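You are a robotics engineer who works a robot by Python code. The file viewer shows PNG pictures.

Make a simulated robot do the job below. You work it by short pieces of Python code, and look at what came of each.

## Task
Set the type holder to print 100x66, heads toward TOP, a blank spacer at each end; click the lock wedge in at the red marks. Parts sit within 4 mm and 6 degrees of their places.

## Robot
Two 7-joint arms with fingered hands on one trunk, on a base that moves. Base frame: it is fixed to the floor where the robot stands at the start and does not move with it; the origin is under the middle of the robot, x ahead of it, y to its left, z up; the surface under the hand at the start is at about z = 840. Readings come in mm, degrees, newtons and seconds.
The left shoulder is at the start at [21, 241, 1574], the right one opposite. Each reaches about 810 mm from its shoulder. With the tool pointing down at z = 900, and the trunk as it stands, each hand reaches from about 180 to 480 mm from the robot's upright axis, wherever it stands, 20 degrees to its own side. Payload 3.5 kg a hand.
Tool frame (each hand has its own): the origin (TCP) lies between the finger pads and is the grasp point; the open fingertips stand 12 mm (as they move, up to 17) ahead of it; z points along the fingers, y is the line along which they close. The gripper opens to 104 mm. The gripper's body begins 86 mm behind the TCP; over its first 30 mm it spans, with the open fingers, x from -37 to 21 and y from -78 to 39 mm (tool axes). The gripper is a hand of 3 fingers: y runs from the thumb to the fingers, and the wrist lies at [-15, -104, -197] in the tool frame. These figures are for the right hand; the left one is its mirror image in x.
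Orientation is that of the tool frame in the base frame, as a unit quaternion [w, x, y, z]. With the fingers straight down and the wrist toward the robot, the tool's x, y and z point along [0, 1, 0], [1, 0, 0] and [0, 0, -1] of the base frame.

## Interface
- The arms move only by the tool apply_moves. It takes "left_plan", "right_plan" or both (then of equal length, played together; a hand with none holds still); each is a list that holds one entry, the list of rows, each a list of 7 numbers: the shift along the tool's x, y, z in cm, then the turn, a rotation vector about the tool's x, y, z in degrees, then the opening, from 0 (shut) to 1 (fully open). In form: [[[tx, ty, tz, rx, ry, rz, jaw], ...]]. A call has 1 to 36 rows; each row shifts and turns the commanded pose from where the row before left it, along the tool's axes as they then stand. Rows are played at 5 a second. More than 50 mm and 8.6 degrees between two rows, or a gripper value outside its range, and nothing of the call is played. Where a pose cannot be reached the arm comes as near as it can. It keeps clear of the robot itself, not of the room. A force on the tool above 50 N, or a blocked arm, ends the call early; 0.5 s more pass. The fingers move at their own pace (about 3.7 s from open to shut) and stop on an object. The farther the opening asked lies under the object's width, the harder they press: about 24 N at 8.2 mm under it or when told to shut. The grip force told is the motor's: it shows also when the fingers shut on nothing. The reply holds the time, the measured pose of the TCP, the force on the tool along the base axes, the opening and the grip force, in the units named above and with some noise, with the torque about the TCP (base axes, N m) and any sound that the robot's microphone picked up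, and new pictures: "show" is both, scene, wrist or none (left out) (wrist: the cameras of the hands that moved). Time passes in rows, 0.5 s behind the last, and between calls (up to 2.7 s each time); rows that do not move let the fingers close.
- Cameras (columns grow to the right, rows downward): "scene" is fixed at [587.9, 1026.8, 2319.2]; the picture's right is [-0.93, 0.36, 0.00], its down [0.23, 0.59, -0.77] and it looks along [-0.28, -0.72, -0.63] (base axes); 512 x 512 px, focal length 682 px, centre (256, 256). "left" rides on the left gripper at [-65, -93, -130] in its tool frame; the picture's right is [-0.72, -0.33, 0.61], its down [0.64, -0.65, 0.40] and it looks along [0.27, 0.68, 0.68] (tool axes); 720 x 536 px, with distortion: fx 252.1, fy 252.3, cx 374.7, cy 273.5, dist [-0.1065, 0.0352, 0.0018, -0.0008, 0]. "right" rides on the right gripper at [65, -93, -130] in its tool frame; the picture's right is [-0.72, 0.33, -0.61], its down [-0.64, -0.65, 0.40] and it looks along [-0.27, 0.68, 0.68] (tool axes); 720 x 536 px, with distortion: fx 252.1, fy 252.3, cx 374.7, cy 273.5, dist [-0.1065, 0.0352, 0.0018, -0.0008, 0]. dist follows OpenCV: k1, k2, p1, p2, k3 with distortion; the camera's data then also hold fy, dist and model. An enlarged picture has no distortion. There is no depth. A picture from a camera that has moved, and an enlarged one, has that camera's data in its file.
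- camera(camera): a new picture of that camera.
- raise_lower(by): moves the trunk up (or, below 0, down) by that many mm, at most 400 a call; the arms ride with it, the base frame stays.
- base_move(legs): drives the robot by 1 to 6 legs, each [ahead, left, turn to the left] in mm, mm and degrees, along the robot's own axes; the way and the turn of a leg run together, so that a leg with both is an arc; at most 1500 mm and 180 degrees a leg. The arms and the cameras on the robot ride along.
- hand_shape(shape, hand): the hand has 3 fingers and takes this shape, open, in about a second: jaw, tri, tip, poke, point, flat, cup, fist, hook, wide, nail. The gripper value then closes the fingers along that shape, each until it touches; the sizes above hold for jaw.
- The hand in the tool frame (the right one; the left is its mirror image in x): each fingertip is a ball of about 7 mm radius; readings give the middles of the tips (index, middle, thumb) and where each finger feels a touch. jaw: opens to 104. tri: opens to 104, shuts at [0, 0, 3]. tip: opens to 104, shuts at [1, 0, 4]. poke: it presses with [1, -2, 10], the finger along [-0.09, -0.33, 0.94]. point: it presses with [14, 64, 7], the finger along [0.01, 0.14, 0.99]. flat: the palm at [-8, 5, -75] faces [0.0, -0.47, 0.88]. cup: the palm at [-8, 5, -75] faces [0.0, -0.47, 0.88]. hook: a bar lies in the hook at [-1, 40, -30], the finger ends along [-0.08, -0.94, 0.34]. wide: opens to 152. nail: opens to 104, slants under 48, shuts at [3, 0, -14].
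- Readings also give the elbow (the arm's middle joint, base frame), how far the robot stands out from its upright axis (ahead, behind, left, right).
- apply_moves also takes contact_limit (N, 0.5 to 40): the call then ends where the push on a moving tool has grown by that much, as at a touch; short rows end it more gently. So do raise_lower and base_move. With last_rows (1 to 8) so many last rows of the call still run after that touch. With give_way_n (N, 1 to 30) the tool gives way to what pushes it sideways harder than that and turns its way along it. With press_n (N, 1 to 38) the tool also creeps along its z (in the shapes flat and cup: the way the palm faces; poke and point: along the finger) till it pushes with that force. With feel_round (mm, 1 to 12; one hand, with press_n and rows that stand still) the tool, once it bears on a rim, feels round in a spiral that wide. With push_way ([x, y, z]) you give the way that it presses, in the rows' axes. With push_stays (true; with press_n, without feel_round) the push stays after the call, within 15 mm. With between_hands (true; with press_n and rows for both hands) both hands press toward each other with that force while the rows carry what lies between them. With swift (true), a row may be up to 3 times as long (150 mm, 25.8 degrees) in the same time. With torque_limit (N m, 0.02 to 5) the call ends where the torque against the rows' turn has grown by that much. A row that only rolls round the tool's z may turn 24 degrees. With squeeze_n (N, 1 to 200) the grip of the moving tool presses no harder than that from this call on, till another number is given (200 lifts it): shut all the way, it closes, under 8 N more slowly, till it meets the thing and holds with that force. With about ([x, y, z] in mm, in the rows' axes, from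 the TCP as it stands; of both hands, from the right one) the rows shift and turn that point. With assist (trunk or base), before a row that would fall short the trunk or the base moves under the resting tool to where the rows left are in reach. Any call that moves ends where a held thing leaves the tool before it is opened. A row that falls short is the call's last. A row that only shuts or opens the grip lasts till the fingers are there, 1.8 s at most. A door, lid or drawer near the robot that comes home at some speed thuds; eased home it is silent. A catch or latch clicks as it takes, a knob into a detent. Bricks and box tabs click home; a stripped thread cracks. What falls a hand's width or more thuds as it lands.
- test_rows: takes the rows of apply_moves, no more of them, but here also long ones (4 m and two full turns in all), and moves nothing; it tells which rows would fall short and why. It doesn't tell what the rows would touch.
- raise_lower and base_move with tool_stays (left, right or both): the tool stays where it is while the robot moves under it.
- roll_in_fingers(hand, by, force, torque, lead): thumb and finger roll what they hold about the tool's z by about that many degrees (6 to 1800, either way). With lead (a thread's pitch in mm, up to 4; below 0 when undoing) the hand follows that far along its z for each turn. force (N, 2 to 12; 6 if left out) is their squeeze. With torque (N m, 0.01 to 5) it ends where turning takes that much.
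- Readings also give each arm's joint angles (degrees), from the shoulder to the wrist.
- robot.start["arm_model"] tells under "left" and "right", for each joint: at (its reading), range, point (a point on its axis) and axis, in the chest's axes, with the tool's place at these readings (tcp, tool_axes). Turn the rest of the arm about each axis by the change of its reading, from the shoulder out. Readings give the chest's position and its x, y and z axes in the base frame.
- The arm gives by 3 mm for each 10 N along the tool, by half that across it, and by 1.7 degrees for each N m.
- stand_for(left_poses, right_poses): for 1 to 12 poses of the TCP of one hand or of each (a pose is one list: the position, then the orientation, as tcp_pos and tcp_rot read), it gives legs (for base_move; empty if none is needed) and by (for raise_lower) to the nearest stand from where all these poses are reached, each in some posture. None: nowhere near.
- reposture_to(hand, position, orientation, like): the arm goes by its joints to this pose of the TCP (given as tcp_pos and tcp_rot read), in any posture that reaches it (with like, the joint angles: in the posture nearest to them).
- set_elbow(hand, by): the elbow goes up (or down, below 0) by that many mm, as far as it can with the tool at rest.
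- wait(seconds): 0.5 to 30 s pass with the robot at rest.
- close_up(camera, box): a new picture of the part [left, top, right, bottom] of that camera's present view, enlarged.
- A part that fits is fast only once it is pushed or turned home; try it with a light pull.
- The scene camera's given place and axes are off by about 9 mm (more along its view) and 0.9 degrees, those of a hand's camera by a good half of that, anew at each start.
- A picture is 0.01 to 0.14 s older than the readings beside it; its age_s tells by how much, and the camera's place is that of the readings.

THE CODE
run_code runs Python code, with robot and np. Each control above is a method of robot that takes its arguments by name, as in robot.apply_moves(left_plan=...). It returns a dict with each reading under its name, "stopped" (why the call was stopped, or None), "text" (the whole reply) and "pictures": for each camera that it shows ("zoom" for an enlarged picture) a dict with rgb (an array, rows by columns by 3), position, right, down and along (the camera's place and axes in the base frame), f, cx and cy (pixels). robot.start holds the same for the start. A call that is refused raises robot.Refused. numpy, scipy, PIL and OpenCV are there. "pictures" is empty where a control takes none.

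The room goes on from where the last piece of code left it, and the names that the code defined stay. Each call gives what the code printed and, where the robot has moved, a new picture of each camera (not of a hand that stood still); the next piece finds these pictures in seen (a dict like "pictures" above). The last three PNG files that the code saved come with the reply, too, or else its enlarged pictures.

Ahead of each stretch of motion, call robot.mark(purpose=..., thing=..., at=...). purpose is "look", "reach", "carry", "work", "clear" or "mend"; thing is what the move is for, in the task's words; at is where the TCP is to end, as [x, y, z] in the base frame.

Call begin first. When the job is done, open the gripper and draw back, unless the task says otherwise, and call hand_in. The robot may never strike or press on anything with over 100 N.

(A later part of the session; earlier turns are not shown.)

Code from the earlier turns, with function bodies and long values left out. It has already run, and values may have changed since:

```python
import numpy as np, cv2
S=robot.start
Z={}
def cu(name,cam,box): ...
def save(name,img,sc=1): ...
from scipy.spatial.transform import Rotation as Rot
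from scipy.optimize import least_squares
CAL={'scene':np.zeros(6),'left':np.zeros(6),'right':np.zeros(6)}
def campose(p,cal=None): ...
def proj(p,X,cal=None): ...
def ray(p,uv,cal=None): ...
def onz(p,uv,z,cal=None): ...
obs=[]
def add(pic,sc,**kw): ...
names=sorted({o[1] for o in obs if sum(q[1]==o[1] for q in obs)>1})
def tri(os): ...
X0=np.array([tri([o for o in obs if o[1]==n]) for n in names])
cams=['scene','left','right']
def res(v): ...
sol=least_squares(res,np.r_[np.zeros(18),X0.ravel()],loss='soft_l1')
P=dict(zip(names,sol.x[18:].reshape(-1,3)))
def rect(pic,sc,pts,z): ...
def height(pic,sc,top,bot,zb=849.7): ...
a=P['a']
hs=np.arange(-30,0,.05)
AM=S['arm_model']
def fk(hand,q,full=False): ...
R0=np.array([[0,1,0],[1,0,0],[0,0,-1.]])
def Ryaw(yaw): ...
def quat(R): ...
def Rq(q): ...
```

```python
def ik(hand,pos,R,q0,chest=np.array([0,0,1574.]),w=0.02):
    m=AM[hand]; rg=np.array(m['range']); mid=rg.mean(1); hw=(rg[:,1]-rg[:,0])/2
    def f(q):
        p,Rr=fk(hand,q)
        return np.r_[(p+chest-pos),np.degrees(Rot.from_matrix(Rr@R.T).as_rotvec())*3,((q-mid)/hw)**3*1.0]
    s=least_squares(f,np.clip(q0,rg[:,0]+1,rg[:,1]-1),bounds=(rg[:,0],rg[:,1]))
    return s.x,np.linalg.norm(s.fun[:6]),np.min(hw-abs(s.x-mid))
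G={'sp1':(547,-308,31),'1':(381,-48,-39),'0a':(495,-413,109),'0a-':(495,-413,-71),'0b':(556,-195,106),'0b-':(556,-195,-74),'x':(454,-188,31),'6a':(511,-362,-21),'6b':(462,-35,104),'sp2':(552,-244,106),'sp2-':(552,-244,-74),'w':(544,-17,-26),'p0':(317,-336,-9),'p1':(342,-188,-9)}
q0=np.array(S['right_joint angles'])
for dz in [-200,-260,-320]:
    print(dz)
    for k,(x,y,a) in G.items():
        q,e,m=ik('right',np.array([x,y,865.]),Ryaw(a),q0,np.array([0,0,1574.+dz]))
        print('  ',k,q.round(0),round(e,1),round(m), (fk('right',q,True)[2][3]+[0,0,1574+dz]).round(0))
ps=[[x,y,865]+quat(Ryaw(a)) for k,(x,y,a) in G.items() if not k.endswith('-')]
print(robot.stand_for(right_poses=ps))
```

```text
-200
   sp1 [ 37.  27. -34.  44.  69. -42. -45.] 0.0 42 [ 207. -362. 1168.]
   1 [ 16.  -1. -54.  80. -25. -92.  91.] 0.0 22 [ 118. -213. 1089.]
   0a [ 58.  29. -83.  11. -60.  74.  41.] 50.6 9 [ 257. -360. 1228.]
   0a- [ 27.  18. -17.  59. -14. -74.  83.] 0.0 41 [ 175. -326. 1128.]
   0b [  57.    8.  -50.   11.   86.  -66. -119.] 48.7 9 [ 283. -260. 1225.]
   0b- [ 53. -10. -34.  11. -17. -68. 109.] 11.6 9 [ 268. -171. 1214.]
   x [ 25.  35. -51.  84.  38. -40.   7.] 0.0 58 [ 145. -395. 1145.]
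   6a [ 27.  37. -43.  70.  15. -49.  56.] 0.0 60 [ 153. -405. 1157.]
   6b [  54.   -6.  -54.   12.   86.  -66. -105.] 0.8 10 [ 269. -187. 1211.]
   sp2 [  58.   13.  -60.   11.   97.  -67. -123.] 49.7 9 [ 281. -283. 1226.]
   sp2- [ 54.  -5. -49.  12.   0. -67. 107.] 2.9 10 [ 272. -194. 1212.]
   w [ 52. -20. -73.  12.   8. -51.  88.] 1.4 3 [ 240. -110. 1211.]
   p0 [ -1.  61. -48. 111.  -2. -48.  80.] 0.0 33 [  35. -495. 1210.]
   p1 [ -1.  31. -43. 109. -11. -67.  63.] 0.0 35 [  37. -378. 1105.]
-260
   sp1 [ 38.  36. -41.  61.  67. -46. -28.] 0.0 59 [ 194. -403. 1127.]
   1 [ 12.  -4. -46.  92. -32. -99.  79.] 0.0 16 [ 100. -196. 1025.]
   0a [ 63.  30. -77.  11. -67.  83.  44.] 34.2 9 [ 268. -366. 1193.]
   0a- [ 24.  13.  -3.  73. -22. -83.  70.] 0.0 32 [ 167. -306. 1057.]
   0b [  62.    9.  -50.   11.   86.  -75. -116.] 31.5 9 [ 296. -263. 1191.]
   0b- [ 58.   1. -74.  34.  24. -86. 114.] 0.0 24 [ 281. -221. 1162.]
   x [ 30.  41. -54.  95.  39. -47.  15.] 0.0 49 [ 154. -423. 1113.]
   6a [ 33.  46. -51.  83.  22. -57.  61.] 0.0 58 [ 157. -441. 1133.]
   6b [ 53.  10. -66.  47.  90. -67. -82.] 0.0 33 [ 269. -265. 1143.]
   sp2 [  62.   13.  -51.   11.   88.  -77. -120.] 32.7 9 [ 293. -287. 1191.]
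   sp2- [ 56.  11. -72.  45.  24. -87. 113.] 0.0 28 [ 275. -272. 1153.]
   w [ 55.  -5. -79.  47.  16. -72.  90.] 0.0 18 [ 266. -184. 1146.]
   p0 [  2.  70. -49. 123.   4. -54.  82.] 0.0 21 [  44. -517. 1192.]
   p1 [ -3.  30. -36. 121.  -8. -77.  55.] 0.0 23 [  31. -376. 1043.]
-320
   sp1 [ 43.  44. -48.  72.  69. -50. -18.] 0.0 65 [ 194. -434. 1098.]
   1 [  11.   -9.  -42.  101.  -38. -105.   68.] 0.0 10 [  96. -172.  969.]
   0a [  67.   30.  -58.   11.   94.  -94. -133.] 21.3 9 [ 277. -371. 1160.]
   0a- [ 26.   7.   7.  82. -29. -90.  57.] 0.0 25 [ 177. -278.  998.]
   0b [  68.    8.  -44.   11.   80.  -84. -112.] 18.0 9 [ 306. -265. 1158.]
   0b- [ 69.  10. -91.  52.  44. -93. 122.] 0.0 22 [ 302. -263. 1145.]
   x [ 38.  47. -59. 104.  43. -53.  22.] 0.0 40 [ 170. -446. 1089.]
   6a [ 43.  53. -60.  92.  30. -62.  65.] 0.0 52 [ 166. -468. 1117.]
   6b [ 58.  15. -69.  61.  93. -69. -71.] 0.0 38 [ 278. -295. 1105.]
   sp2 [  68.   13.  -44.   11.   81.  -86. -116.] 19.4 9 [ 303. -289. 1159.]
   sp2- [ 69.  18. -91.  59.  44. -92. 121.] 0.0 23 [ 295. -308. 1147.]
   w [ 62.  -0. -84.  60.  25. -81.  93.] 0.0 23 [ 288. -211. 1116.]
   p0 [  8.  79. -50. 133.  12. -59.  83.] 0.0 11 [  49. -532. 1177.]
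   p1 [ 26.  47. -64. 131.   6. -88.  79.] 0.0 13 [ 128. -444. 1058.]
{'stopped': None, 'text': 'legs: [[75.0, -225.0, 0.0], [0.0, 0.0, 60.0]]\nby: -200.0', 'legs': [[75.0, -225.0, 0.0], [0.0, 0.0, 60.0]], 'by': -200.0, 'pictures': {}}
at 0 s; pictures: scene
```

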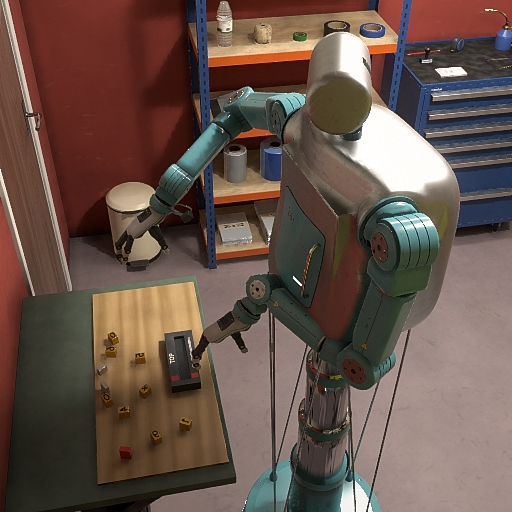

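```python
ZB=849.7
DIM={'t':[27.0,19.0,25.0],'s':[27.0,10.5,20.6],'w':[27.5,14.5,32.],'h':[79.7,200.,27.3]}
def c4(k): return np.mean([P[k+str(i)] for i in (1,2,3,4)],0)
OB={'1':['t',*c4('o')[:2],-39],'6a':['t',*c4('s')[:2],-21.4],'5':['t',*c4('f')[:2],-9],'x':['t',*c4('x')[:2],31.3],
 '0a':['t',495,-413.2,-71],'0b':['t',555.7,-194.7,-73],'4':['t',522,-140,-9.5],'6b':['t',462.5,-34.8,103.7],
 'sp1':['s',547.4,-307.8,31.5],'sp2':['s',552.4,-244,-72],'w':['w',544,-15.5,-26],'H':['h',329.75,-260.9,-9.2]}
def oR(yaw): return Rot.from_euler('z',yaw,degrees=True).as_matrix()
def corners(c,R,d):  # c = bottom centre
    L=np.array([[sx*d[0]/2,sy*d[1]/2,z] for z in (0,d[2]) for sx,sy in ((1,1),(-1,1),(-1,-1),(1,-1))])
    return c+L@R.T
def ocorn(n):
    k,x,y,a=OB[n][:4]; z=OB[n][4] if len(OB[n])>4 else ZB
    return corners(np.array([x,y,z]),oR(a),DIM[k])
VIEWS=[]
def shot(cam,pts,base=None,margin=1.5,minw=None):
    if base is None: base={**robot.camera(camera=cam)['pictures'][cam],'cam':cam}
    H,W=base['rgb'].shape[:2]
    c,R=campose(base)
    if np.any(((pts-c)@R)[:,2]<20): return None
    uv=proj(base,pts); m=(uv.min(0)+uv.max(0))/2; s=(uv.max(0)-uv.min(0))*margin
    if not(5<m[0]<W-5 and 5<m[1]<H-5): return None
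    w=max(s[0],s[1]*W/H,minw or W/6); w=min(w,W); h=w*H/W
    l=np.clip(m[0]-w/2,0,W-w); t=np.clip(m[1]-h/2,0,H-h)
    z=robot.close_up(camera=cam,box=[int(l),int(t),int(l+w),int(t+h)])['pictures']['zoom']; z['cam']=cam
    return z
def survey(cam,objs,tag):
    base={**robot.camera(camera=cam)['pictures'][cam],'cam':cam}
    V={'cam':cam,'tag':tag,'base':base,'z':{}}
    for n in objs:
        z=shot(cam,ocorn(n),base,margin=1.15 if n=='H' else 1.6)
        if z is not None: V['z'][n]=z
    VIEWS.append(V); return V
import time;t0=time.time()
for cam in cams:
    V=survey(cam,list(OB),'start'); print(cam,list(V['z']),time.time()-t0)
    print([z['position'] for z in V['z'].values()][:3])
def mosaic(ims,cols,sz=256):
    rows=(len(ims)+cols-1)//cols; M=np.zeros((rows*sz,cols*sz,3),np.uint8)
    for i,im in enumerate(ims): M[i//cols*sz:(i//cols+1)*sz,i%cols*sz:(i%cols+1)*sz]=cv2.resize(im,(sz,sz),interpolation=cv2.INTER_AREA)
    return M
b={**S['pictures']['left'],'cam':'left'}
print(proj(b,np.array([[300,330,900],[300,330,1000],[380,400,950],[250,400,950.]])))
save('a.png',S['pictures']['left']['rgb'],1.5)
```

```text
scene ['1', '6a', '5', 'x', '0a', '0b', '4', '6b', 'sp1', 'sp2', 'w', 'H'] 5.827946662902832
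[array([ 587.9, 1026.8, 2319.2]), array([ 587.9, 1026.8, 2319.2]), array([ 587.9, 1026.8, 2319.2])]
left ['1', '6a', '5', 'x', '0a', '0b', '4', '6b', 'sp1', 'sp2', 'w', 'H'] 17.99062705039978
[array([ 189.6,  -97.1, 1226. ]), array([ 189.6,  -97.1, 1226. ]), array([ 189.6,  -97.1, 1226. ])]
right ['1', '6a', '5', 'x', '0a', '0b', '4', '6b', 'sp1', 'sp2', 'w', 'H'] 31.057701349258423
[array([ 283.1, -311.8, 1298.5]), array([ 283.1, -311.8, 1298.5]), array([ 283.1, -311.8, 1298.5])]
[[290.42 463.21]
 [233.2  470.  ]
 [241.62 431.78]
 [239.03 521.57]]
at 0 s; pictures: a.png
```

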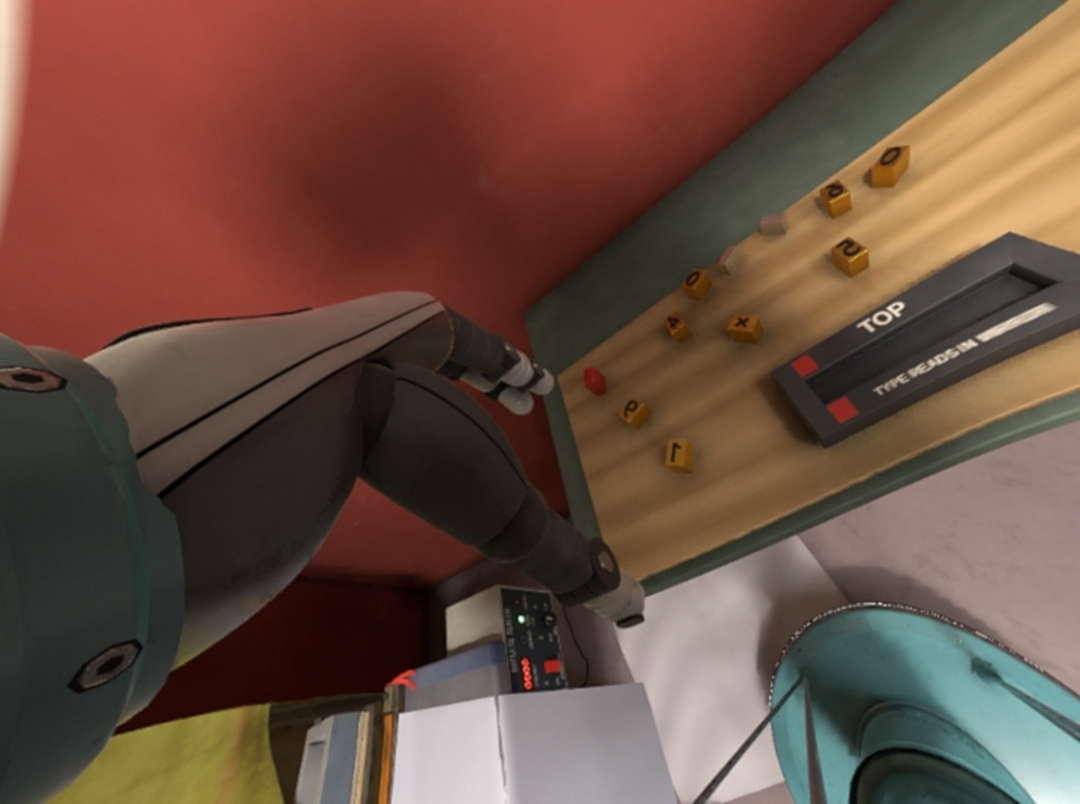

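```python
print('cabinet foot',onz(b,(430,456),0),onz(b,(452,534),0))
CAMT={'left':(np.array([-65,-93,-130.]),None),'right':(np.array([65,-93,-130.]),None)}
for h in ('left','right'):
    p=S['pictures'][h]; R=Rq(S[h+'_tcp_rot'])
    CAMT[h]=(R.T@(p['position']-np.array(S[h+'_tcp_pos'])),R.T@np.stack([p['right'],p['down'],p['along']],1))
print(CAMT)
def vcam(h,pos,R):
    Rc=R@CAMT[h][1]; p=dict(S['pictures'][h]); p.update(position=pos+R@CAMT[h][0],right=Rc[:,0],down=Rc[:,1],along=Rc[:,2],cam=h); return p
for pos,yaw in [((320,250,960),-40),((320,250,960),-60),((330,230,950),-55)]:
    pos=np.array(pos,float); q,e,m=ik('left',pos,Ryaw(yaw),np.array(S['left_joint angles']),np.array([0,0,1314.]))
    print(pos,yaw,q.round(),e,m,fk('left',q,True)[2][3]+[0,0,1314],proj(vcam('left',pos,Ryaw(yaw)),np.array([[317,-336,875],[342,-188,875]])).ravel())
CMD={h:(np.array(S[h+'_tcp_pos'],float),Ryaw(0)) for h in('left','right')}
JAW={'left':1.0,'right':1.0}
LAST=[S]
def torows(h,poses,start=None):
    p,R=start or CMD[h]; rows=[]
    for pp,RR,j in poses:
        rows.append([*(R.T@(pp-p)/10),*np.degrees(Rot.from_matrix(R.T@RR).as_rotvec()),float(np.clip(j,0,1))]); p,R=pp,RR
    return [[float(x) for x in r] for r in rows]
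def path(h,wps,vmax=42,wmax=8.0,acc=14,n=None,start=None,jaw0=None,blend=25,vend=0):
    """wps: list of (pos,R,jaw); rounded corners, eased speed"""
    p0,R0_=start or CMD[h]; W=[(p0,R0_,JAW[h] if jaw0 is None else jaw0)]+[(np.array(p,float),R,j) for p,R,j in wps]
    k=vmax/wmax; V=[]; rv=np.zeros(3)
    for i,(p,R,j) in enumerate(W):
        if i: rv=rv+np.degrees(Rot.from_matrix(R@W[i-1][1].T).as_rotvec())
        V.append(np.r_[p,rv*k,j])
    V=np.array(V); d=np.r_[0,np.cumsum(np.linalg.norm(np.diff(V[:,:6],axis=0),axis=1)+1e-6)]
    s=np.linspace(0,d[-1],max(int(d[-1]*2),50)); D=np.stack([np.interp(s,d,V[:,i]) for i in range(7)],1)
    m=min(int(blend/(s[1]-s[0])),len(D)-2)
    if len(W)>2 and m>0:
        E=np.r_[2*D[0]-D[m:0:-1],D,2*D[-1]-D[-2:-m-2:-1]]; ker=np.ones(2*m+1)/(2*m+1)
        D=np.stack([np.convolve(E[:,i],ker,'valid') for i in range(7)],1)
    dd=np.diff(D,axis=0); s=np.r_[0,np.cumsum(np.maximum(np.linalg.norm(dd[:,:3],axis=1),np.linalg.norm(dd[:,3:6],axis=1))+1e-9)]
    sm=(s[1:]+s[:-1])/2; v=np.minimum(vmax,np.minimum(np.sqrt(2*acc*sm),np.sqrt(vend**2+2*acc*(s[-1]-sm)))); t=np.r_[0,np.cumsum(np.diff(s)/v)]
    N=n or max(1,int(np.ceil(t[-1]))); tt=np.arange(1,N+1)*t[-1]/N
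    O=np.stack([np.interp(tt,t,D[:,i]) for i in range(7)],1)
    out=[(o[:3],Rot.from_rotvec(np.radians(o[3:6]/k)).as_matrix()@R0_,o[6]) for o in O]
    out[-1]=(W[-1][0],W[-1][1],W[-1][2]); return out
def yawof(R): return np.degrees(np.arctan2(R[1,1],R[0,1]))
def rep(r,h='right'):
    R=Rq(r[h+'_tcp_rot'])
    print('t',r['clock'],'stop:',r['stopped'],'| pos',r[h+'_tcp_pos'],'cmd',CMD[h][0],'yaw %.1f'%yawof(R),'z',R[:,2].round(3),'F',r[h+'_wrist_force'],'open',r[h+'_opening'],'grip',r[h+'_gripper_force'],'tips',r[h+'_fingertips'],'chest',r['chest position'])
    for k in r:
        if k not in S and k!='text': print('   ',k,r[k])
def play(right=None,left=None,**kw):
    a={}
    if right: a['right_plan']=[torows('right',right)]
    if left: a['left_plan']=[torows('left',left)]
    r=robot.apply_moves(**a,**kw); LAST[0]=r
    for h,ps in (('right',right),('left',left)):
        if ps:
            JAW[h]=ps[-1][2]
            CMD[h]=(np.array(ps[-1][0]),ps[-1][1]) if not r['stopped'] and 'press_n' not in kw else (np.array(r[h+'_tcp_pos']),ps[-1][1])
            rep(r,h)
    return r
pl=path('left',[((325,240,1215),Ryaw(-50),1.0)])
pr=path('right',[((520,-312,1250),Ryaw(25),0.42)],n=len(pl))
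print(len(pl)); print(robot.test_rows(left_plan=[torows('left',pl)],right_plan=[torows('right',pr)])['text'])
```

```text
cabinet foot [306.86 544.65   0.  ] [ 45.86 585.95   0.  ]
{'left': (array([ -63.46,  -92.16, -128.86]), array([[-0.72,  0.64,  0.27],
       [-0.33, -0.65,  0.69],
       [ 0.61,  0.41,  0.68]])), 'right': (array([  63.63,  -93.41, -131.1 ]), array([[-0.72, -0.64, -0.27],
       [ 0.33, -0.65,  0.68],
       [-0.61,  0.4 ,  0.68]]))}
[320. 250. 960.] -40 [ 18.  76. -49. 131.  48. -42.  19.] 0.0052110956808031125 12.572568545826329 [  67.4   527.83 1230.59] [541.54 -32.23 501.18  46.14]
[320. 250. 960.] -60 [ 21.  74. -47. 124.  75. -43. -20.] 0.002764691020480162 19.774924050206238 [  74.83  524.79 1224.91] [423.14  56.51 413.12  99.2 ]
[330. 230. 950.] -55 [ 23.  70. -50. 124.  65. -44.  -8.] 0.0028579201856899924 19.600989956371834 [  86.55  515.32 1205.33] [448.53  35.14 434.04  84.3 ]
11
every row is in reach
left fingertips at the last pose, as now bent (base frame): [[358.0, 192.0, 1211.0], [372.0, 202.0, 1210.0], [288.0, 286.0, 1213.0]]
right fingertips at the last pose, as now bent (base frame): [[570.0, -282.0, 1248.0], [578.0, -297.0, 1247.0], [467.0, -337.0, 1249.0]]
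at 0 s; pictures: scene
```

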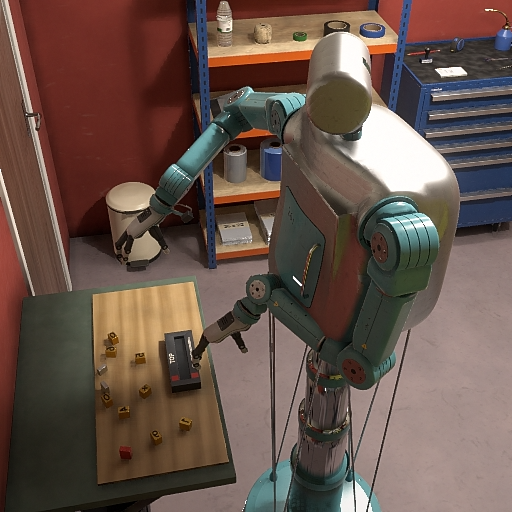

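```python
robot.mark(purpose='reach',thing='blank spacer',at=[547,-308,870])
r=robot.hand_shape(shape='tip',hand='right'); rep(r)
pl=path('left',[((400,250,1205),Ryaw(-50),1.0)])
pr=path('right',[((520,-312,1250),Ryaw(25),0.42)],n=len(pl))
r=play(right=pr,left=pl); print(r['text'])
```

```text
t 0.9 stop: None | pos [376.6, -375.3, 1167.4] cmd [ 376.6 -375.3 1167.4] yaw 0.0 z [ 0.  0. -1.] F [-0.1, 0.5, 0.4] open 103.0 grip 0.1 tips [[0.0, 58.1, 3.0], [-8.0, -4.4, -42.7], [-0.3, -59.0, 2.6]] chest [0.5, -0.6, 1574.4]
t 3.6 stop: None | pos [519.9, -312.1, 1251.4] cmd [ 520. -312. 1250.] yaw 24.9 z [-0.  0. -1.] F [0.4, -1.1, -0.1] open 40.9 grip 0.2 tips [[0.2, 25.4, 4.1], [-8.6, -4.0, -47.8], [0.2, -27.2, 3.2]] chest [0.5, -0.7, 1574.6]
    left joints allow a turn about the tool's z of [170.0, -100.0]
    right joints allow a turn about the tool's z of [160.0, -80.0]
t 3.6 stop: None | pos [401.1, 249.8, 1205.0] cmd [ 400.  250. 1205.] yaw -50.0 z [ 0. -0. -1.] F [0.3, 0.3, 0.5] open 103.7 grip 0.1 tips [[-5.6, 58.8, 2.4], [10.7, 59.1, 3.7], [-0.3, -59.3, 2.5]] chest [0.5, -0.7, 1574.6]
    left joints allow a turn about the tool's z of [170.0, -100.0]
    right joints allow a turn about the tool's z of [160.0, -80.0]
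clock: 3.6
left_tcp_pos: [401.1, 249.8, 1205.0]
left_tcp_rot: [0.001, 0.94, 0.342, 0.001]
left_wrist_force: [0.3, 0.3, 0.5]
left_moment: [0.01, -0.03, -0.01]
left_opening: 103.7
left_gripper_force: 0.1
left_shape: jaw
left_fingertips: [[-5.6, 58.8, 2.4], [10.7, 59.1, 3.7], [-0.3, -59.3, 2.5]]
left_joint angles: [29.7, 62.0, -49.1, 109.7, 70.4, -47.7, -14.2]
left_elbow: [116.2, 498.0, 1444.2]
right_tcp_pos: [519.9, -312.1, 1251.4]
right_tcp_rot: [-0.002, 0.538, 0.843, -0.001]
right_wrist_force: [0.4, -1.1, -0.1]
right_moment: [0.0, 0.05, 0.04]
right_opening: 40.9
right_gripper_force: 0.2
right_shape: tip
right_fingertips: [[0.2, 25.4, 4.1], [-8.6, -4.0, -47.8], [0.2, -27.2, 3.2]]
right_joint angles: [39.7, 50.7, -39.5, 90.6, 60.9, -59.9, -0.3]
right_elbow: [166.0, -462.9, 1429.4]
left joints allow a turn about the tool's z of: [170.0, -100.0]
right joints allow a turn about the tool's z of: [160.0, -80.0]
trunk travel left (down, up): [-668.0, 86.0]
robot x, y, heading: [0.3, -1.8, -0.2]
stands out: [567.0, 240.0, 571.0, 538.0]
chest position: [0.5, -0.7, 1574.6]
chest axes: [[1.0, 0.0, -0.0016], [0.0, 1.0, 0.0001], [0.0016, -0.0001, 1.0]]
at 4 s; pictures: scene, right, left
```

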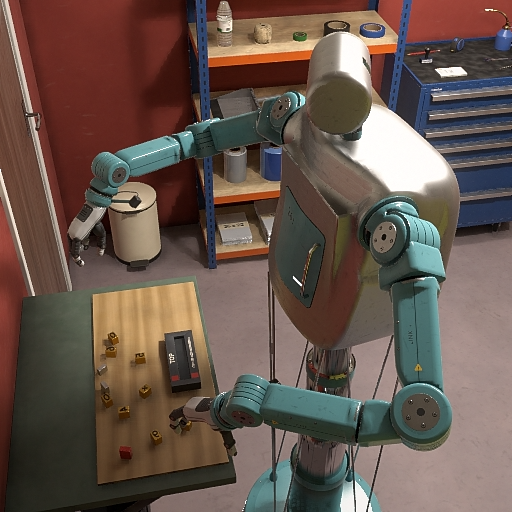

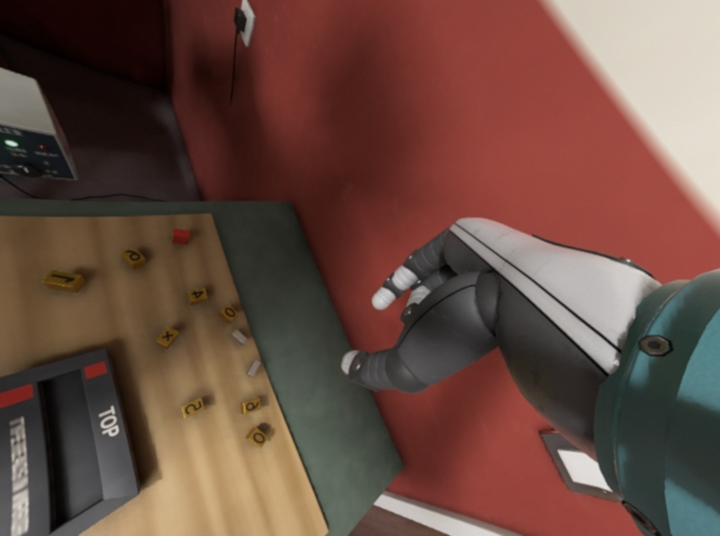

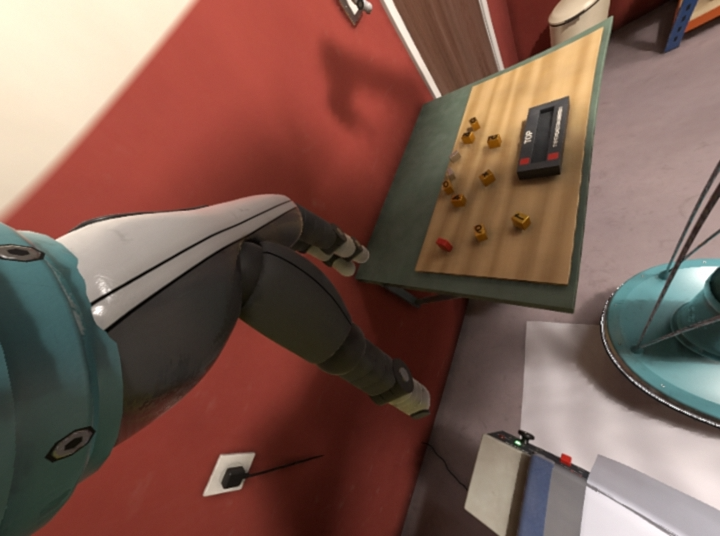

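```python
def tri2(l):
    A=np.zeros((3,3));bb=np.zeros(3)
    for p,uv in l:
        c,d=ray(p,uv); M=np.eye(3)-np.outer(d,d); A+=M;bb+=M@c
    X=np.linalg.solve(A,bb); return X,[proj(p,X)[0]-uv for p,uv in l]
b2={**seen['left'],'cam':'left'}
print(tri2([(b,(348,412)),(b2,(518,441))])); print(tri2([(b,(332,464)),(b2,(586,483))])); print(tri2([(b,(430,456)),(b2,(598,455))]))
print(proj(b,np.array([[116,560,1120],[360,300,930],[290,330,1100.]])))
for cam in ['scene','left','right']:
    V=survey(cam,list(OB) if cam!='scene' else ['H'],'m1'); print(cam,list(V['z']))
save('a.png',mosaic([z['rgb'] for z in V['z'].values()],4))
```

```text
(array([405.81, 360.51, 684.24]), [array([0.18, 1.74]), array([-2.12, -1.32])])
(array([298.28, 378.81, 757.55]), [array([0.01, 1.7 ]), array([-2.75, -1.76])])
(array([272.28, 377.71, 319.81]), [array([0.19, 1.06]), array([-1.51, -0.83])])
[[-1374.35  2561.5 ]
 [  282.52   420.15]
 [  143.86   494.43]]
scene ['H']
left ['1', '6a', '5', 'x', '0a', '0b', '4', '6b', 'sp1', 'sp2', 'w', 'H']
right ['1', '6a', '5', 'x', '0a', '0b', '4', '6b', 'sp1', 'sp2', 'w', 'H']
at 4 s; pictures: a.png
```

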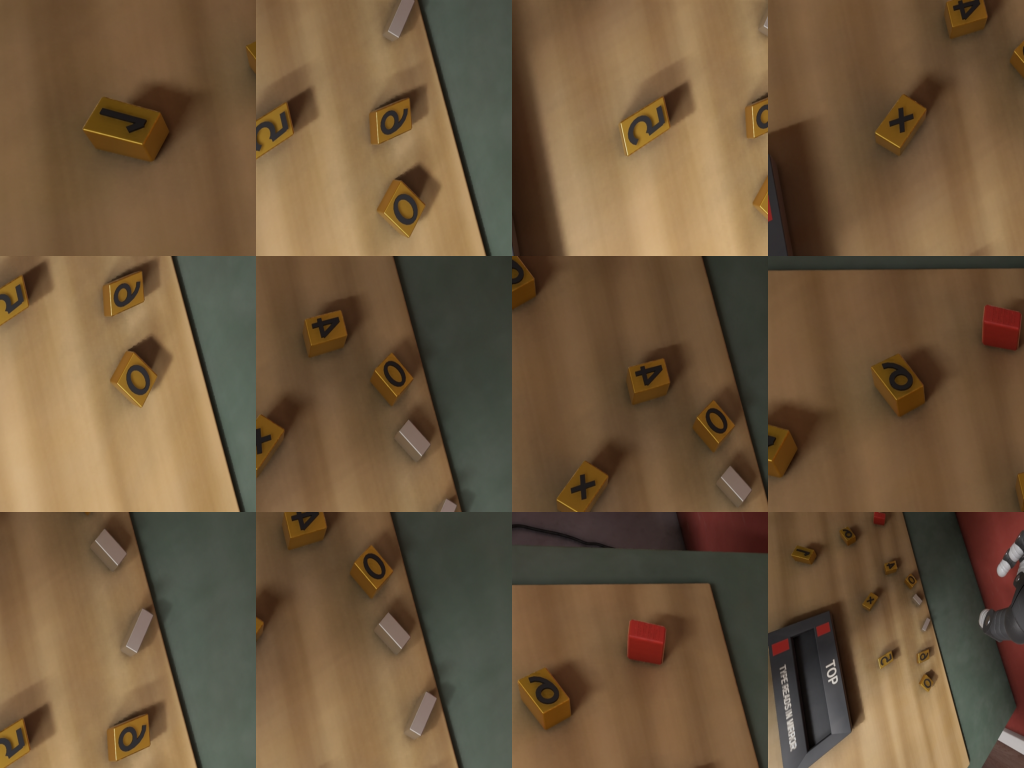

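```python
for uv in [(332,464),(338,534),(266,475),(262,534),(250,476),(205,485),(180,470),(130,500),(80,490),(185,534)]:
    c,d=ray(b,uv); print(uv,onz(b,uv,757),'az %.0f el %.0f'%(np.degrees(np.arctan2(d[1],d[0])),np.degrees(np.arcsin(d[2]))), 'at y=560:',c+d*(560-c[1])/d[1])
for uv in [(586,483),(580,534),(718,534),(700,534)]: print(uv,onz(b2,uv,757))
im=S['pictures']['left']['rgb'][380:536,0:460]
save('a.png',(255*(im/255.)**0.6),2.3)
```

```text
(332, 464) [301.41 378.41 757.  ] az 76 el -44 at y=560: [345.58 560.   579.28]
(338, 534) [188.66 397.2  757.  ] az 90 el -43 at y=560: [189.56 560.   603.73]
(266, 475) [358.5  626.05 757.  ] az 77 el -32 at y=560: [342.72 560.   799.48]
(262, 534) [247.44 647.95 757.  ] az 85 el -32 at y=560: [240.17 560.   811.91]
(250, 476) [380.31 703.54 757.  ] az 76 el -29 at y=560: [345.43 560.   840.39]
(205, 485) [440.58 974.69 757.  ] az 77 el -23 at y=560: [341.99 560.   936.92]
(180, 470) [ 557.74 1204.68  757.  ] az 74 el -19 at y=560: [373.52 560.   987.26]
(130, 500) [ 612.68 1685.57  757.  ] az 77 el -14 at y=560: [ 343.13  560.   1050.53]
(80, 490) [ 988.73 2740.99  757.  ] az 74 el -9 at y=560: [ 371.66  560.   1114.21]
(185, 534) [ 348.23 1058.95  757.  ] az 82 el -22 at y=560: [278.14 560.   957.69]
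(586, 483) [295.26 379.76 757.  ]
(580, 534) [308.6  443.81 757.  ]
(718, 534) [193.54 369.81 757.  ]
(700, 534) [205.1  378.27 757.  ]
at 4 s; pictures: a.png
```

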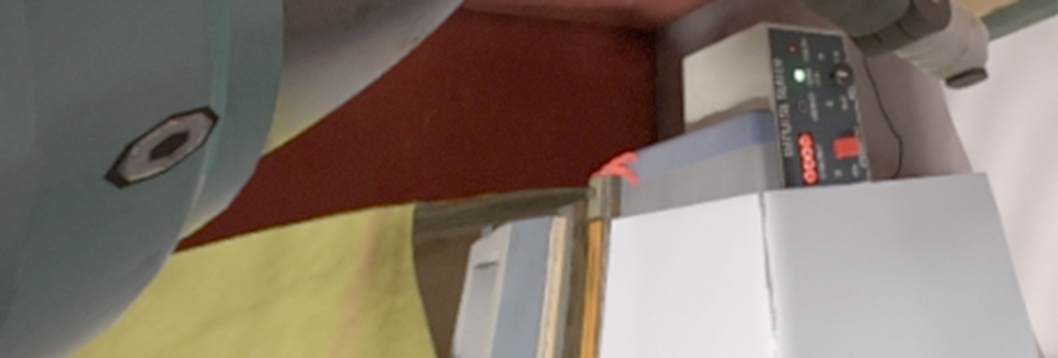

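```python
r=robot.raise_lower(by=-260); LAST[0]=r
for h in ('left','right'): CMD[h]=(CMD[h][0]+[0,0,-260],CMD[h][1])
rep(r); rep(r,'left'); print(r['right_joint angles'],r['robot x, y, heading'])
for cam in ['left','right']:
    V=survey(cam,list(OB),'m2'); print(cam,list(V['z']))
save('a.png',mosaic([z['rgb'] for z in V['z'].values()],4))
```

```text
t 7.4 stop: None | pos [519.8, -312.2, 993.1] cmd [ 520. -312.  990.] yaw 25.2 z [-0.  0. -1.] F [0.1, 0.4, 0.5] open 44.0 grip 0.1 tips [[0.0, 28.4, 3.9], [-8.6, -3.4, -46.7], [-0.2, -29.2, 3.0]] chest [20.5, -0.2, 1315.6]
t 7.4 stop: None | pos [400.5, 250.0, 944.9] cmd [400. 250. 945.] yaw -50.0 z [ 0.  0. -1.] F [0.3, 0.3, 0.1] open 103.7 grip 0.1 tips [[-5.6, 58.8, 2.4], [10.7, 59.1, 3.7], [-0.3, -59.3, 2.5]] chest [20.5, -0.2, 1315.6]
[35.7, 50.2, -31.0, 95.8, 58.4, -63.4, -0.9] [0.3, -1.8, -0.2]
left ['1', '6a', '5', 'x', '0a', '0b', '4', '6b', 'sp1', 'sp2', 'w']
right ['6a', '5', 'x', '0a', '0b', '4', '6b', 'sp1', 'sp2', 'w']
at 7 s; pictures: scene, right, left, a.png
```

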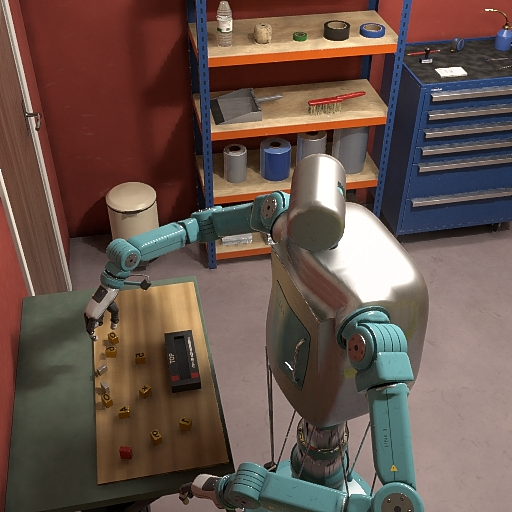

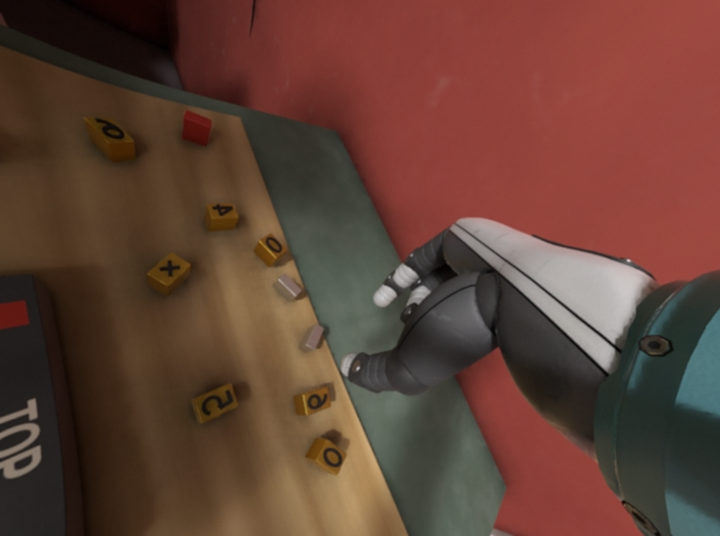

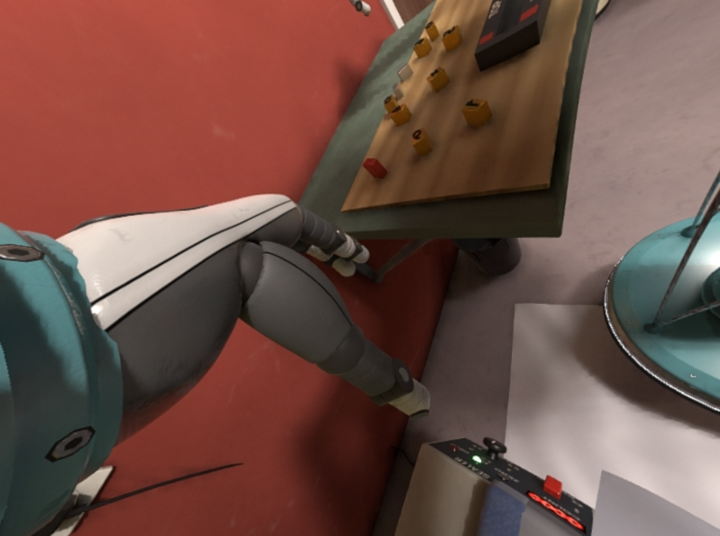

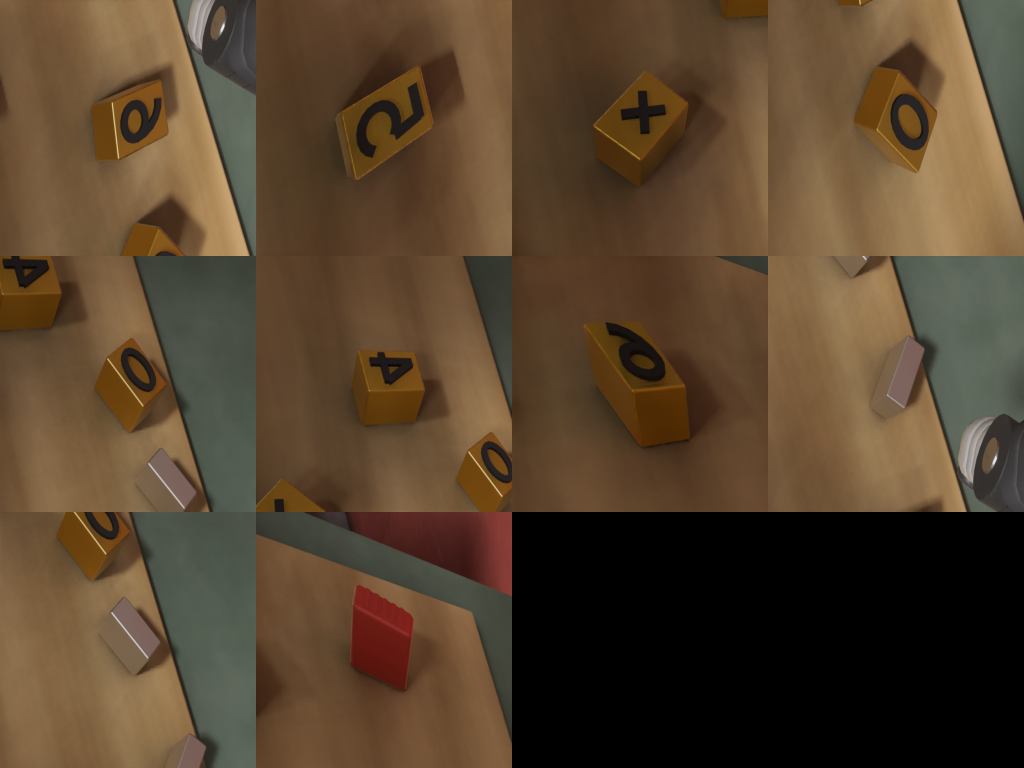

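```python
def ortho(p,c,yaw,w,h,s=8,cal=None):
    """top view, object's +x up; w across (y), h along (x) in mm"""
    R=oR(yaw); jj,ii=np.meshgrid(np.arange(int(w*s)),np.arange(int(h*s)))
    L=np.stack([(h*s/2-ii-.5)/s,(w*s/2-jj-.5)/s,0*ii],-1).reshape(-1,3); X=np.array(c)+L@R.T
    uv=(proj(p,X,cal)-PO).reshape(*ii.shape,2).astype(np.float32)
    return cv2.remap(p['rgb'],uv[...,0],uv[...,1],cv2.INTER_CUBIC,borderValue=(0,0,255)),X.reshape(*ii.shape,3)
PO=0.5
LM=[];ims=[]
for vi,V in enumerate(VIEWS):
    for n,z in V['z'].items():
        if OB[n][0]=='t':
            im,X=ortho(z,[OB[n][1],OB[n][2],875.3],OB[n][3],50,50,5)
            f=cv2.GaussianBlur(im.astype(np.float32),(0,0),0.8)
            m=((f[...,0]-f[...,2])<38)&(f[...,0]<80)&(f[...,2]<100)
            k,lab,st,ce=cv2.connectedComponentsWithStats(m.astype(np.uint8))
            c=[i for i in range(1,k) if 25*25<st[i,4]<25*260]
            im=im.copy()
            if c:
                i=min(c,key=lambda i:np.linalg.norm(ce[i]-125)); Xc=X[lab==i].mean(0)
                LM.append((vi,n,z,proj(z,Xc)[0])); im[lab==i]=[0,200,255]
            cv2.putText(im,'%d %s'%(vi,n),(5,25),0,0.9,(255,255,255),2); ims.append(im)
save('a.png',mosaic(ims,8,150))
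```

```text
at 7 s; pictures: a.png
```

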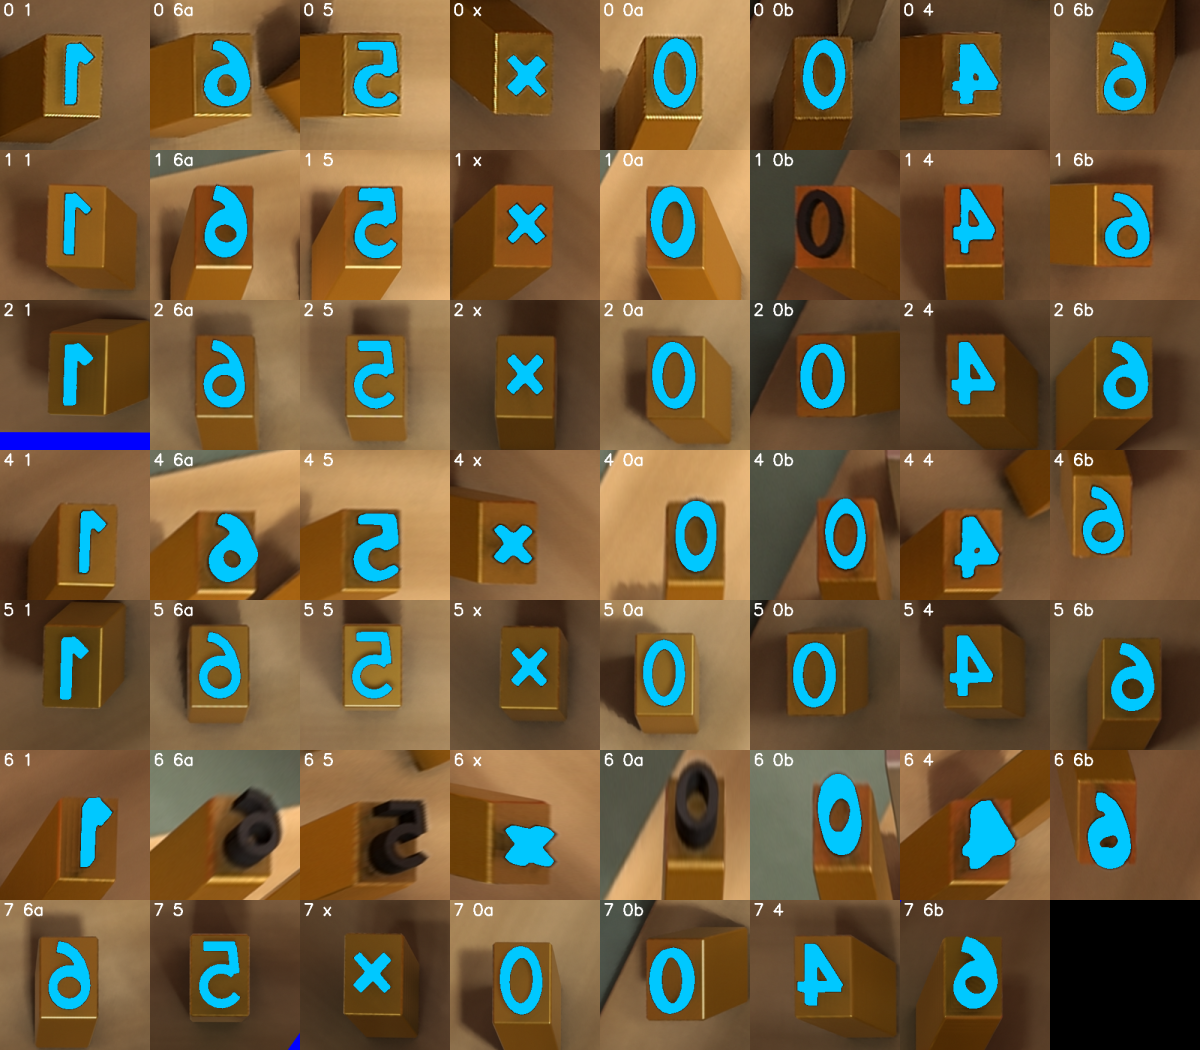

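```python
def redmarks(vi,z,zt=877):
    im,X=ortho(z,[OB['H'][1],OB['H'][2],zt],OB['H'][3],220,100,5); f=im.astype(float)
    m=(f[...,0]>1.9*f[...,1])&(f[...,0]>70)&(f[...,2]>0.7*f[...,1])
    k,lab,st,ce=cv2.connectedComponentsWithStats(m.astype(np.uint8)); out=[]
    for i in range(1,k):
        if 25*255<st[i,4]<25*340:
            Xc=X[lab==i].mean(0); out.append((vi,'mF' if ce[i,1]<250 else 'mN',z,proj(z,Xc)[0]))
    return out,im
ims=[]
for vi,V in enumerate(VIEWS):
    if 'H' in V['z']:
        o,im=redmarks(vi,V['z']['H']); LM+=o; ims.append(im); print(vi,[a[1] for a in o])
save('a.png',np.vstack(ims),0.6)
def bundleLM(LM):
    ln=sorted({l[1] for l in LM}); nv=len(VIEWS)
    X0=np.array([onz(*[(l[2],l[3]) for l in LM if l[1]==n][0],876) for n in ln])
    def res(v):
        cal=v[:18].reshape(3,6); dv=v[18:18+6*nv].reshape(nv,6); X=v[18+6*nv:].reshape(-1,3); r=[]
        for vi,n,z,uv in LM:
            c,d=ray(z,uv,cal[cams.index(z['cam'])]+dv[vi]); e=X[ln.index(n)]-c
            r+=list((e-d*(e@d))/(0.4 if vi in(6,) else 0.2))
        r+=list((cal/np.array([[6,6,10,.6,.6,.6],[3,3,3,.35,.35,.35],[3,3,3,.35,.35,.35]])).ravel())
        for vi,V in enumerate(VIEWS): r+=list(dv[vi]/(np.array([.5,.5,.5,.12,.12,.12])*(0.01 if V['cam']=='scene' else 1)))
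        t=np.array([X[i,2] for i,n in enumerate(ln) if n[0]!='m']); r+=list((t-t.mean())/0.15)
        return np.array(r)
    s=least_squares(res,np.r_[np.concatenate([CAL[c] for c in cams]),np.zeros(6*nv),X0.ravel()],loss='soft_l1')
    C=np.sqrt(np.diag(np.linalg.inv(s.jac.T@s.jac)))
    print(np.sqrt(np.mean(s.fun**2))); print(s.x[:18].reshape(3,6)); print(C[:18].reshape(3,6)); print(s.x[18:18+6*nv].reshape(nv,6))
    X=s.x[18+6*nv:].reshape(-1,3)
    for n,x,c in zip(ln,X,C[18+6*nv:].reshape(-1,3)): print(n,x,c)
    return s.x[:18].reshape(3,6),s.x[18:18+6*nv].reshape(nv,6),dict(zip(ln,X))
cal,dv,LX=bundleLM(LM)
```

```text
0 ['mF', 'mN']
1 ['mF', 'mN']
2 ['mF', 'mN']
3 ['mF', 'mN']
4 ['mF', 'mN']
5 ['mF', 'mN']
0.3611705325152211
[[-3.91 -1.06  0.52 -0.49 -0.17 -0.52]
 [ 2.    8.36 -0.18 -0.31 -0.25 -0.28]
 [-1.28 -3.8  -4.18  0.03 -0.23  0.01]]
[[4.26 3.35 4.03 0.09 0.16 0.17]
 [2.27 1.95 1.99 0.16 0.15 0.16]
 [2.04 1.96 2.22 0.17 0.16 0.17]]
[[-0.    0.   -0.   -0.   -0.    0.  ]
 [ 0.23  0.01 -0.06 -0.05  0.07 -0.01]
 [-0.05  0.11  0.03  0.02  0.02 -0.13]
 [ 0.   -0.    0.    0.    0.   -0.  ]
 [-0.17  0.02 -0.1   0.1  -0.14 -0.02]
 [-0.37 -0.05 -0.03 -0.04 -0.13  0.1 ]
 [-0.    0.06  0.16 -0.07  0.01  0.01]
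 [ 0.4  -0.13 -0.07  0.02  0.05  0.01]]
0a [ 492.59 -408.05  875.42] [1.68 1.63 3.12]
0b [ 552.72 -189.36  875.42] [1.16 1.26 3.13]
1 [379.24 -44.59 875.46] [1.13 1.29 3.12]
4 [ 518.78 -134.29  875.4 ] [1.09 1.2  3.12]
5 [ 436.53 -304.75  875.42] [1.44 1.46 3.13]
6a [ 507.56 -357.11  875.48] [1.54 1.53 3.12]
6b [459.37 -31.44 875.47] [1.05 1.18 3.12]
mF [ 365.2  -188.52  876.61] [1.27 1.39 3.13]
mN [ 311.69 -179.96  876.6 ] [1.33 1.47 3.14]
x [ 450.65 -183.94  875.4 ] [1.19 1.28 3.12]
at 7 s; pictures: a.png
```

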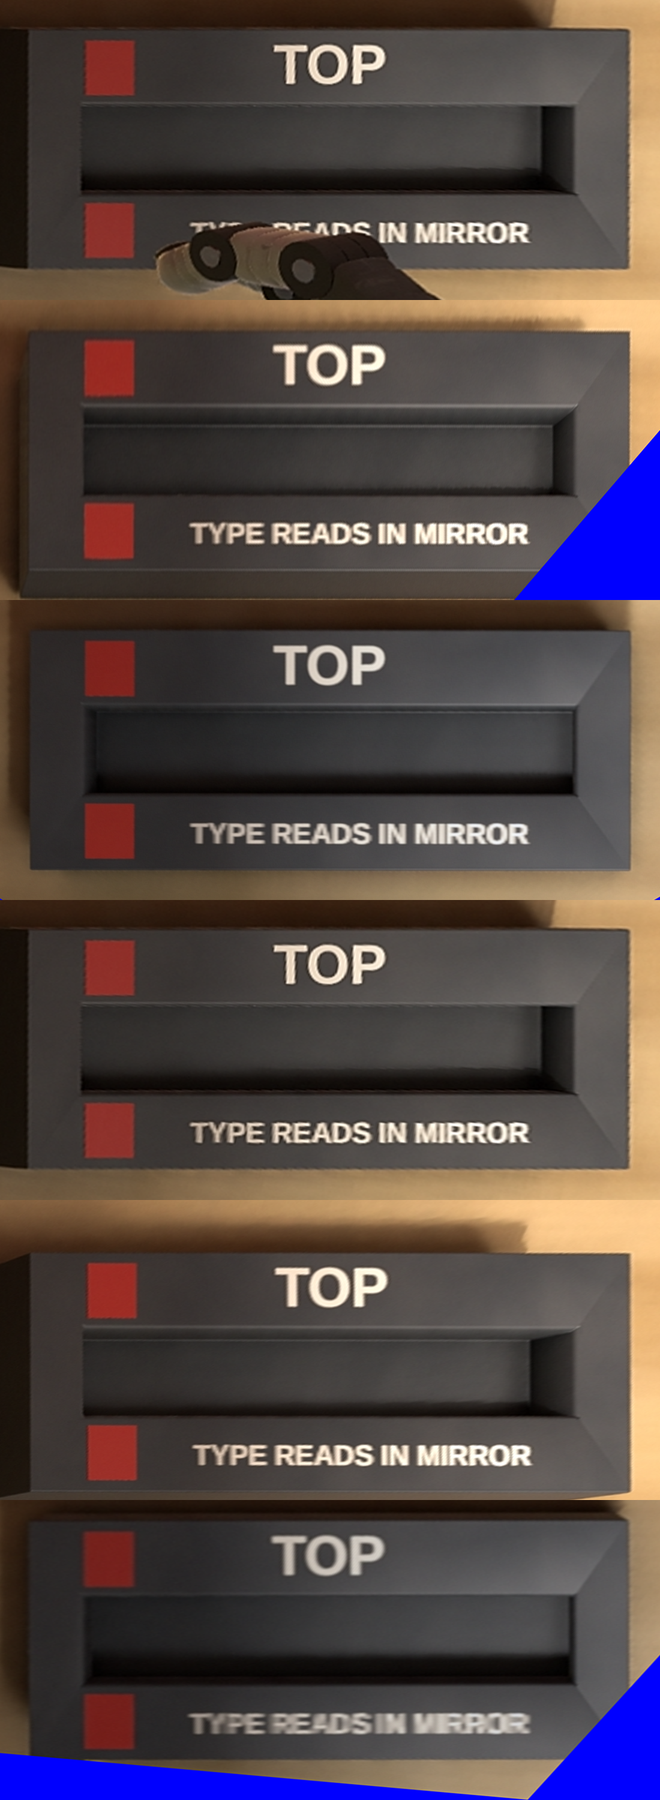

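```python
for i,c in enumerate(cams): CAL[c]=cal[i]
def tipsW(r,h='right'):
    return np.array(r[h+'_tcp_pos'])+np.array(r[h+'_fingertips'])@Rq(r[h+'_tcp_rot']).T
def drawball(im,p,X,rad,sc=1,col=(0,255,0)):
    c,R=campose(p); d=X-c; d/=np.linalg.norm(d); a=np.cross(d,[0,0.3,1]); a/=np.linalg.norm(a); bb=np.cross(d,a)
    t=np.linspace(0,2*np.pi,40)[:,None]; uv=proj(p,X+rad*(np.cos(t)*a+np.sin(t)*bb))*sc
    for u in uv: cv2.circle(im,(int(u[0]),int(u[1])),1,col,-1)
    u=proj(p,X)[0]*sc; cv2.circle(im,(int(u[0]),int(u[1])),2,col,-1)
r=LAST[0]; T=tipsW(r)[[0,2]]; FT={}
for cam,nm in zip(['right','scene','left'],'abc'):
    z=shot(cam,T,margin=1.6)
    if z is None: z={**robot.close_up(camera=cam,box=[320,0,440,90])['pictures']['zoom'],'cam':cam}
    FT[cam]=z; sc=1.5 if cam!='scene' else 2
    im=cv2.resize(z['rgb'],None,fx=sc,fy=sc,interpolation=cv2.INTER_CUBIC)
    for X in T: drawball(im,z,X,7,sc)
    save(nm+'.png',im)
print(FT['right']['position'],vcam('right',np.array(r['right_tcp_pos']),Rq(r['right_tcp_rot']))['position'],np.array(r['right_tcp_pos'])+Rq(r['right_tcp_rot'])@[65,-93,-130])
```

```text
[ 408.6 -294.3 1120.8] [ 408.64 -294.61 1124.61] [ 408.43 -293.19 1123.52]
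at 7 s; pictures: a.png, b.png, c.png
```

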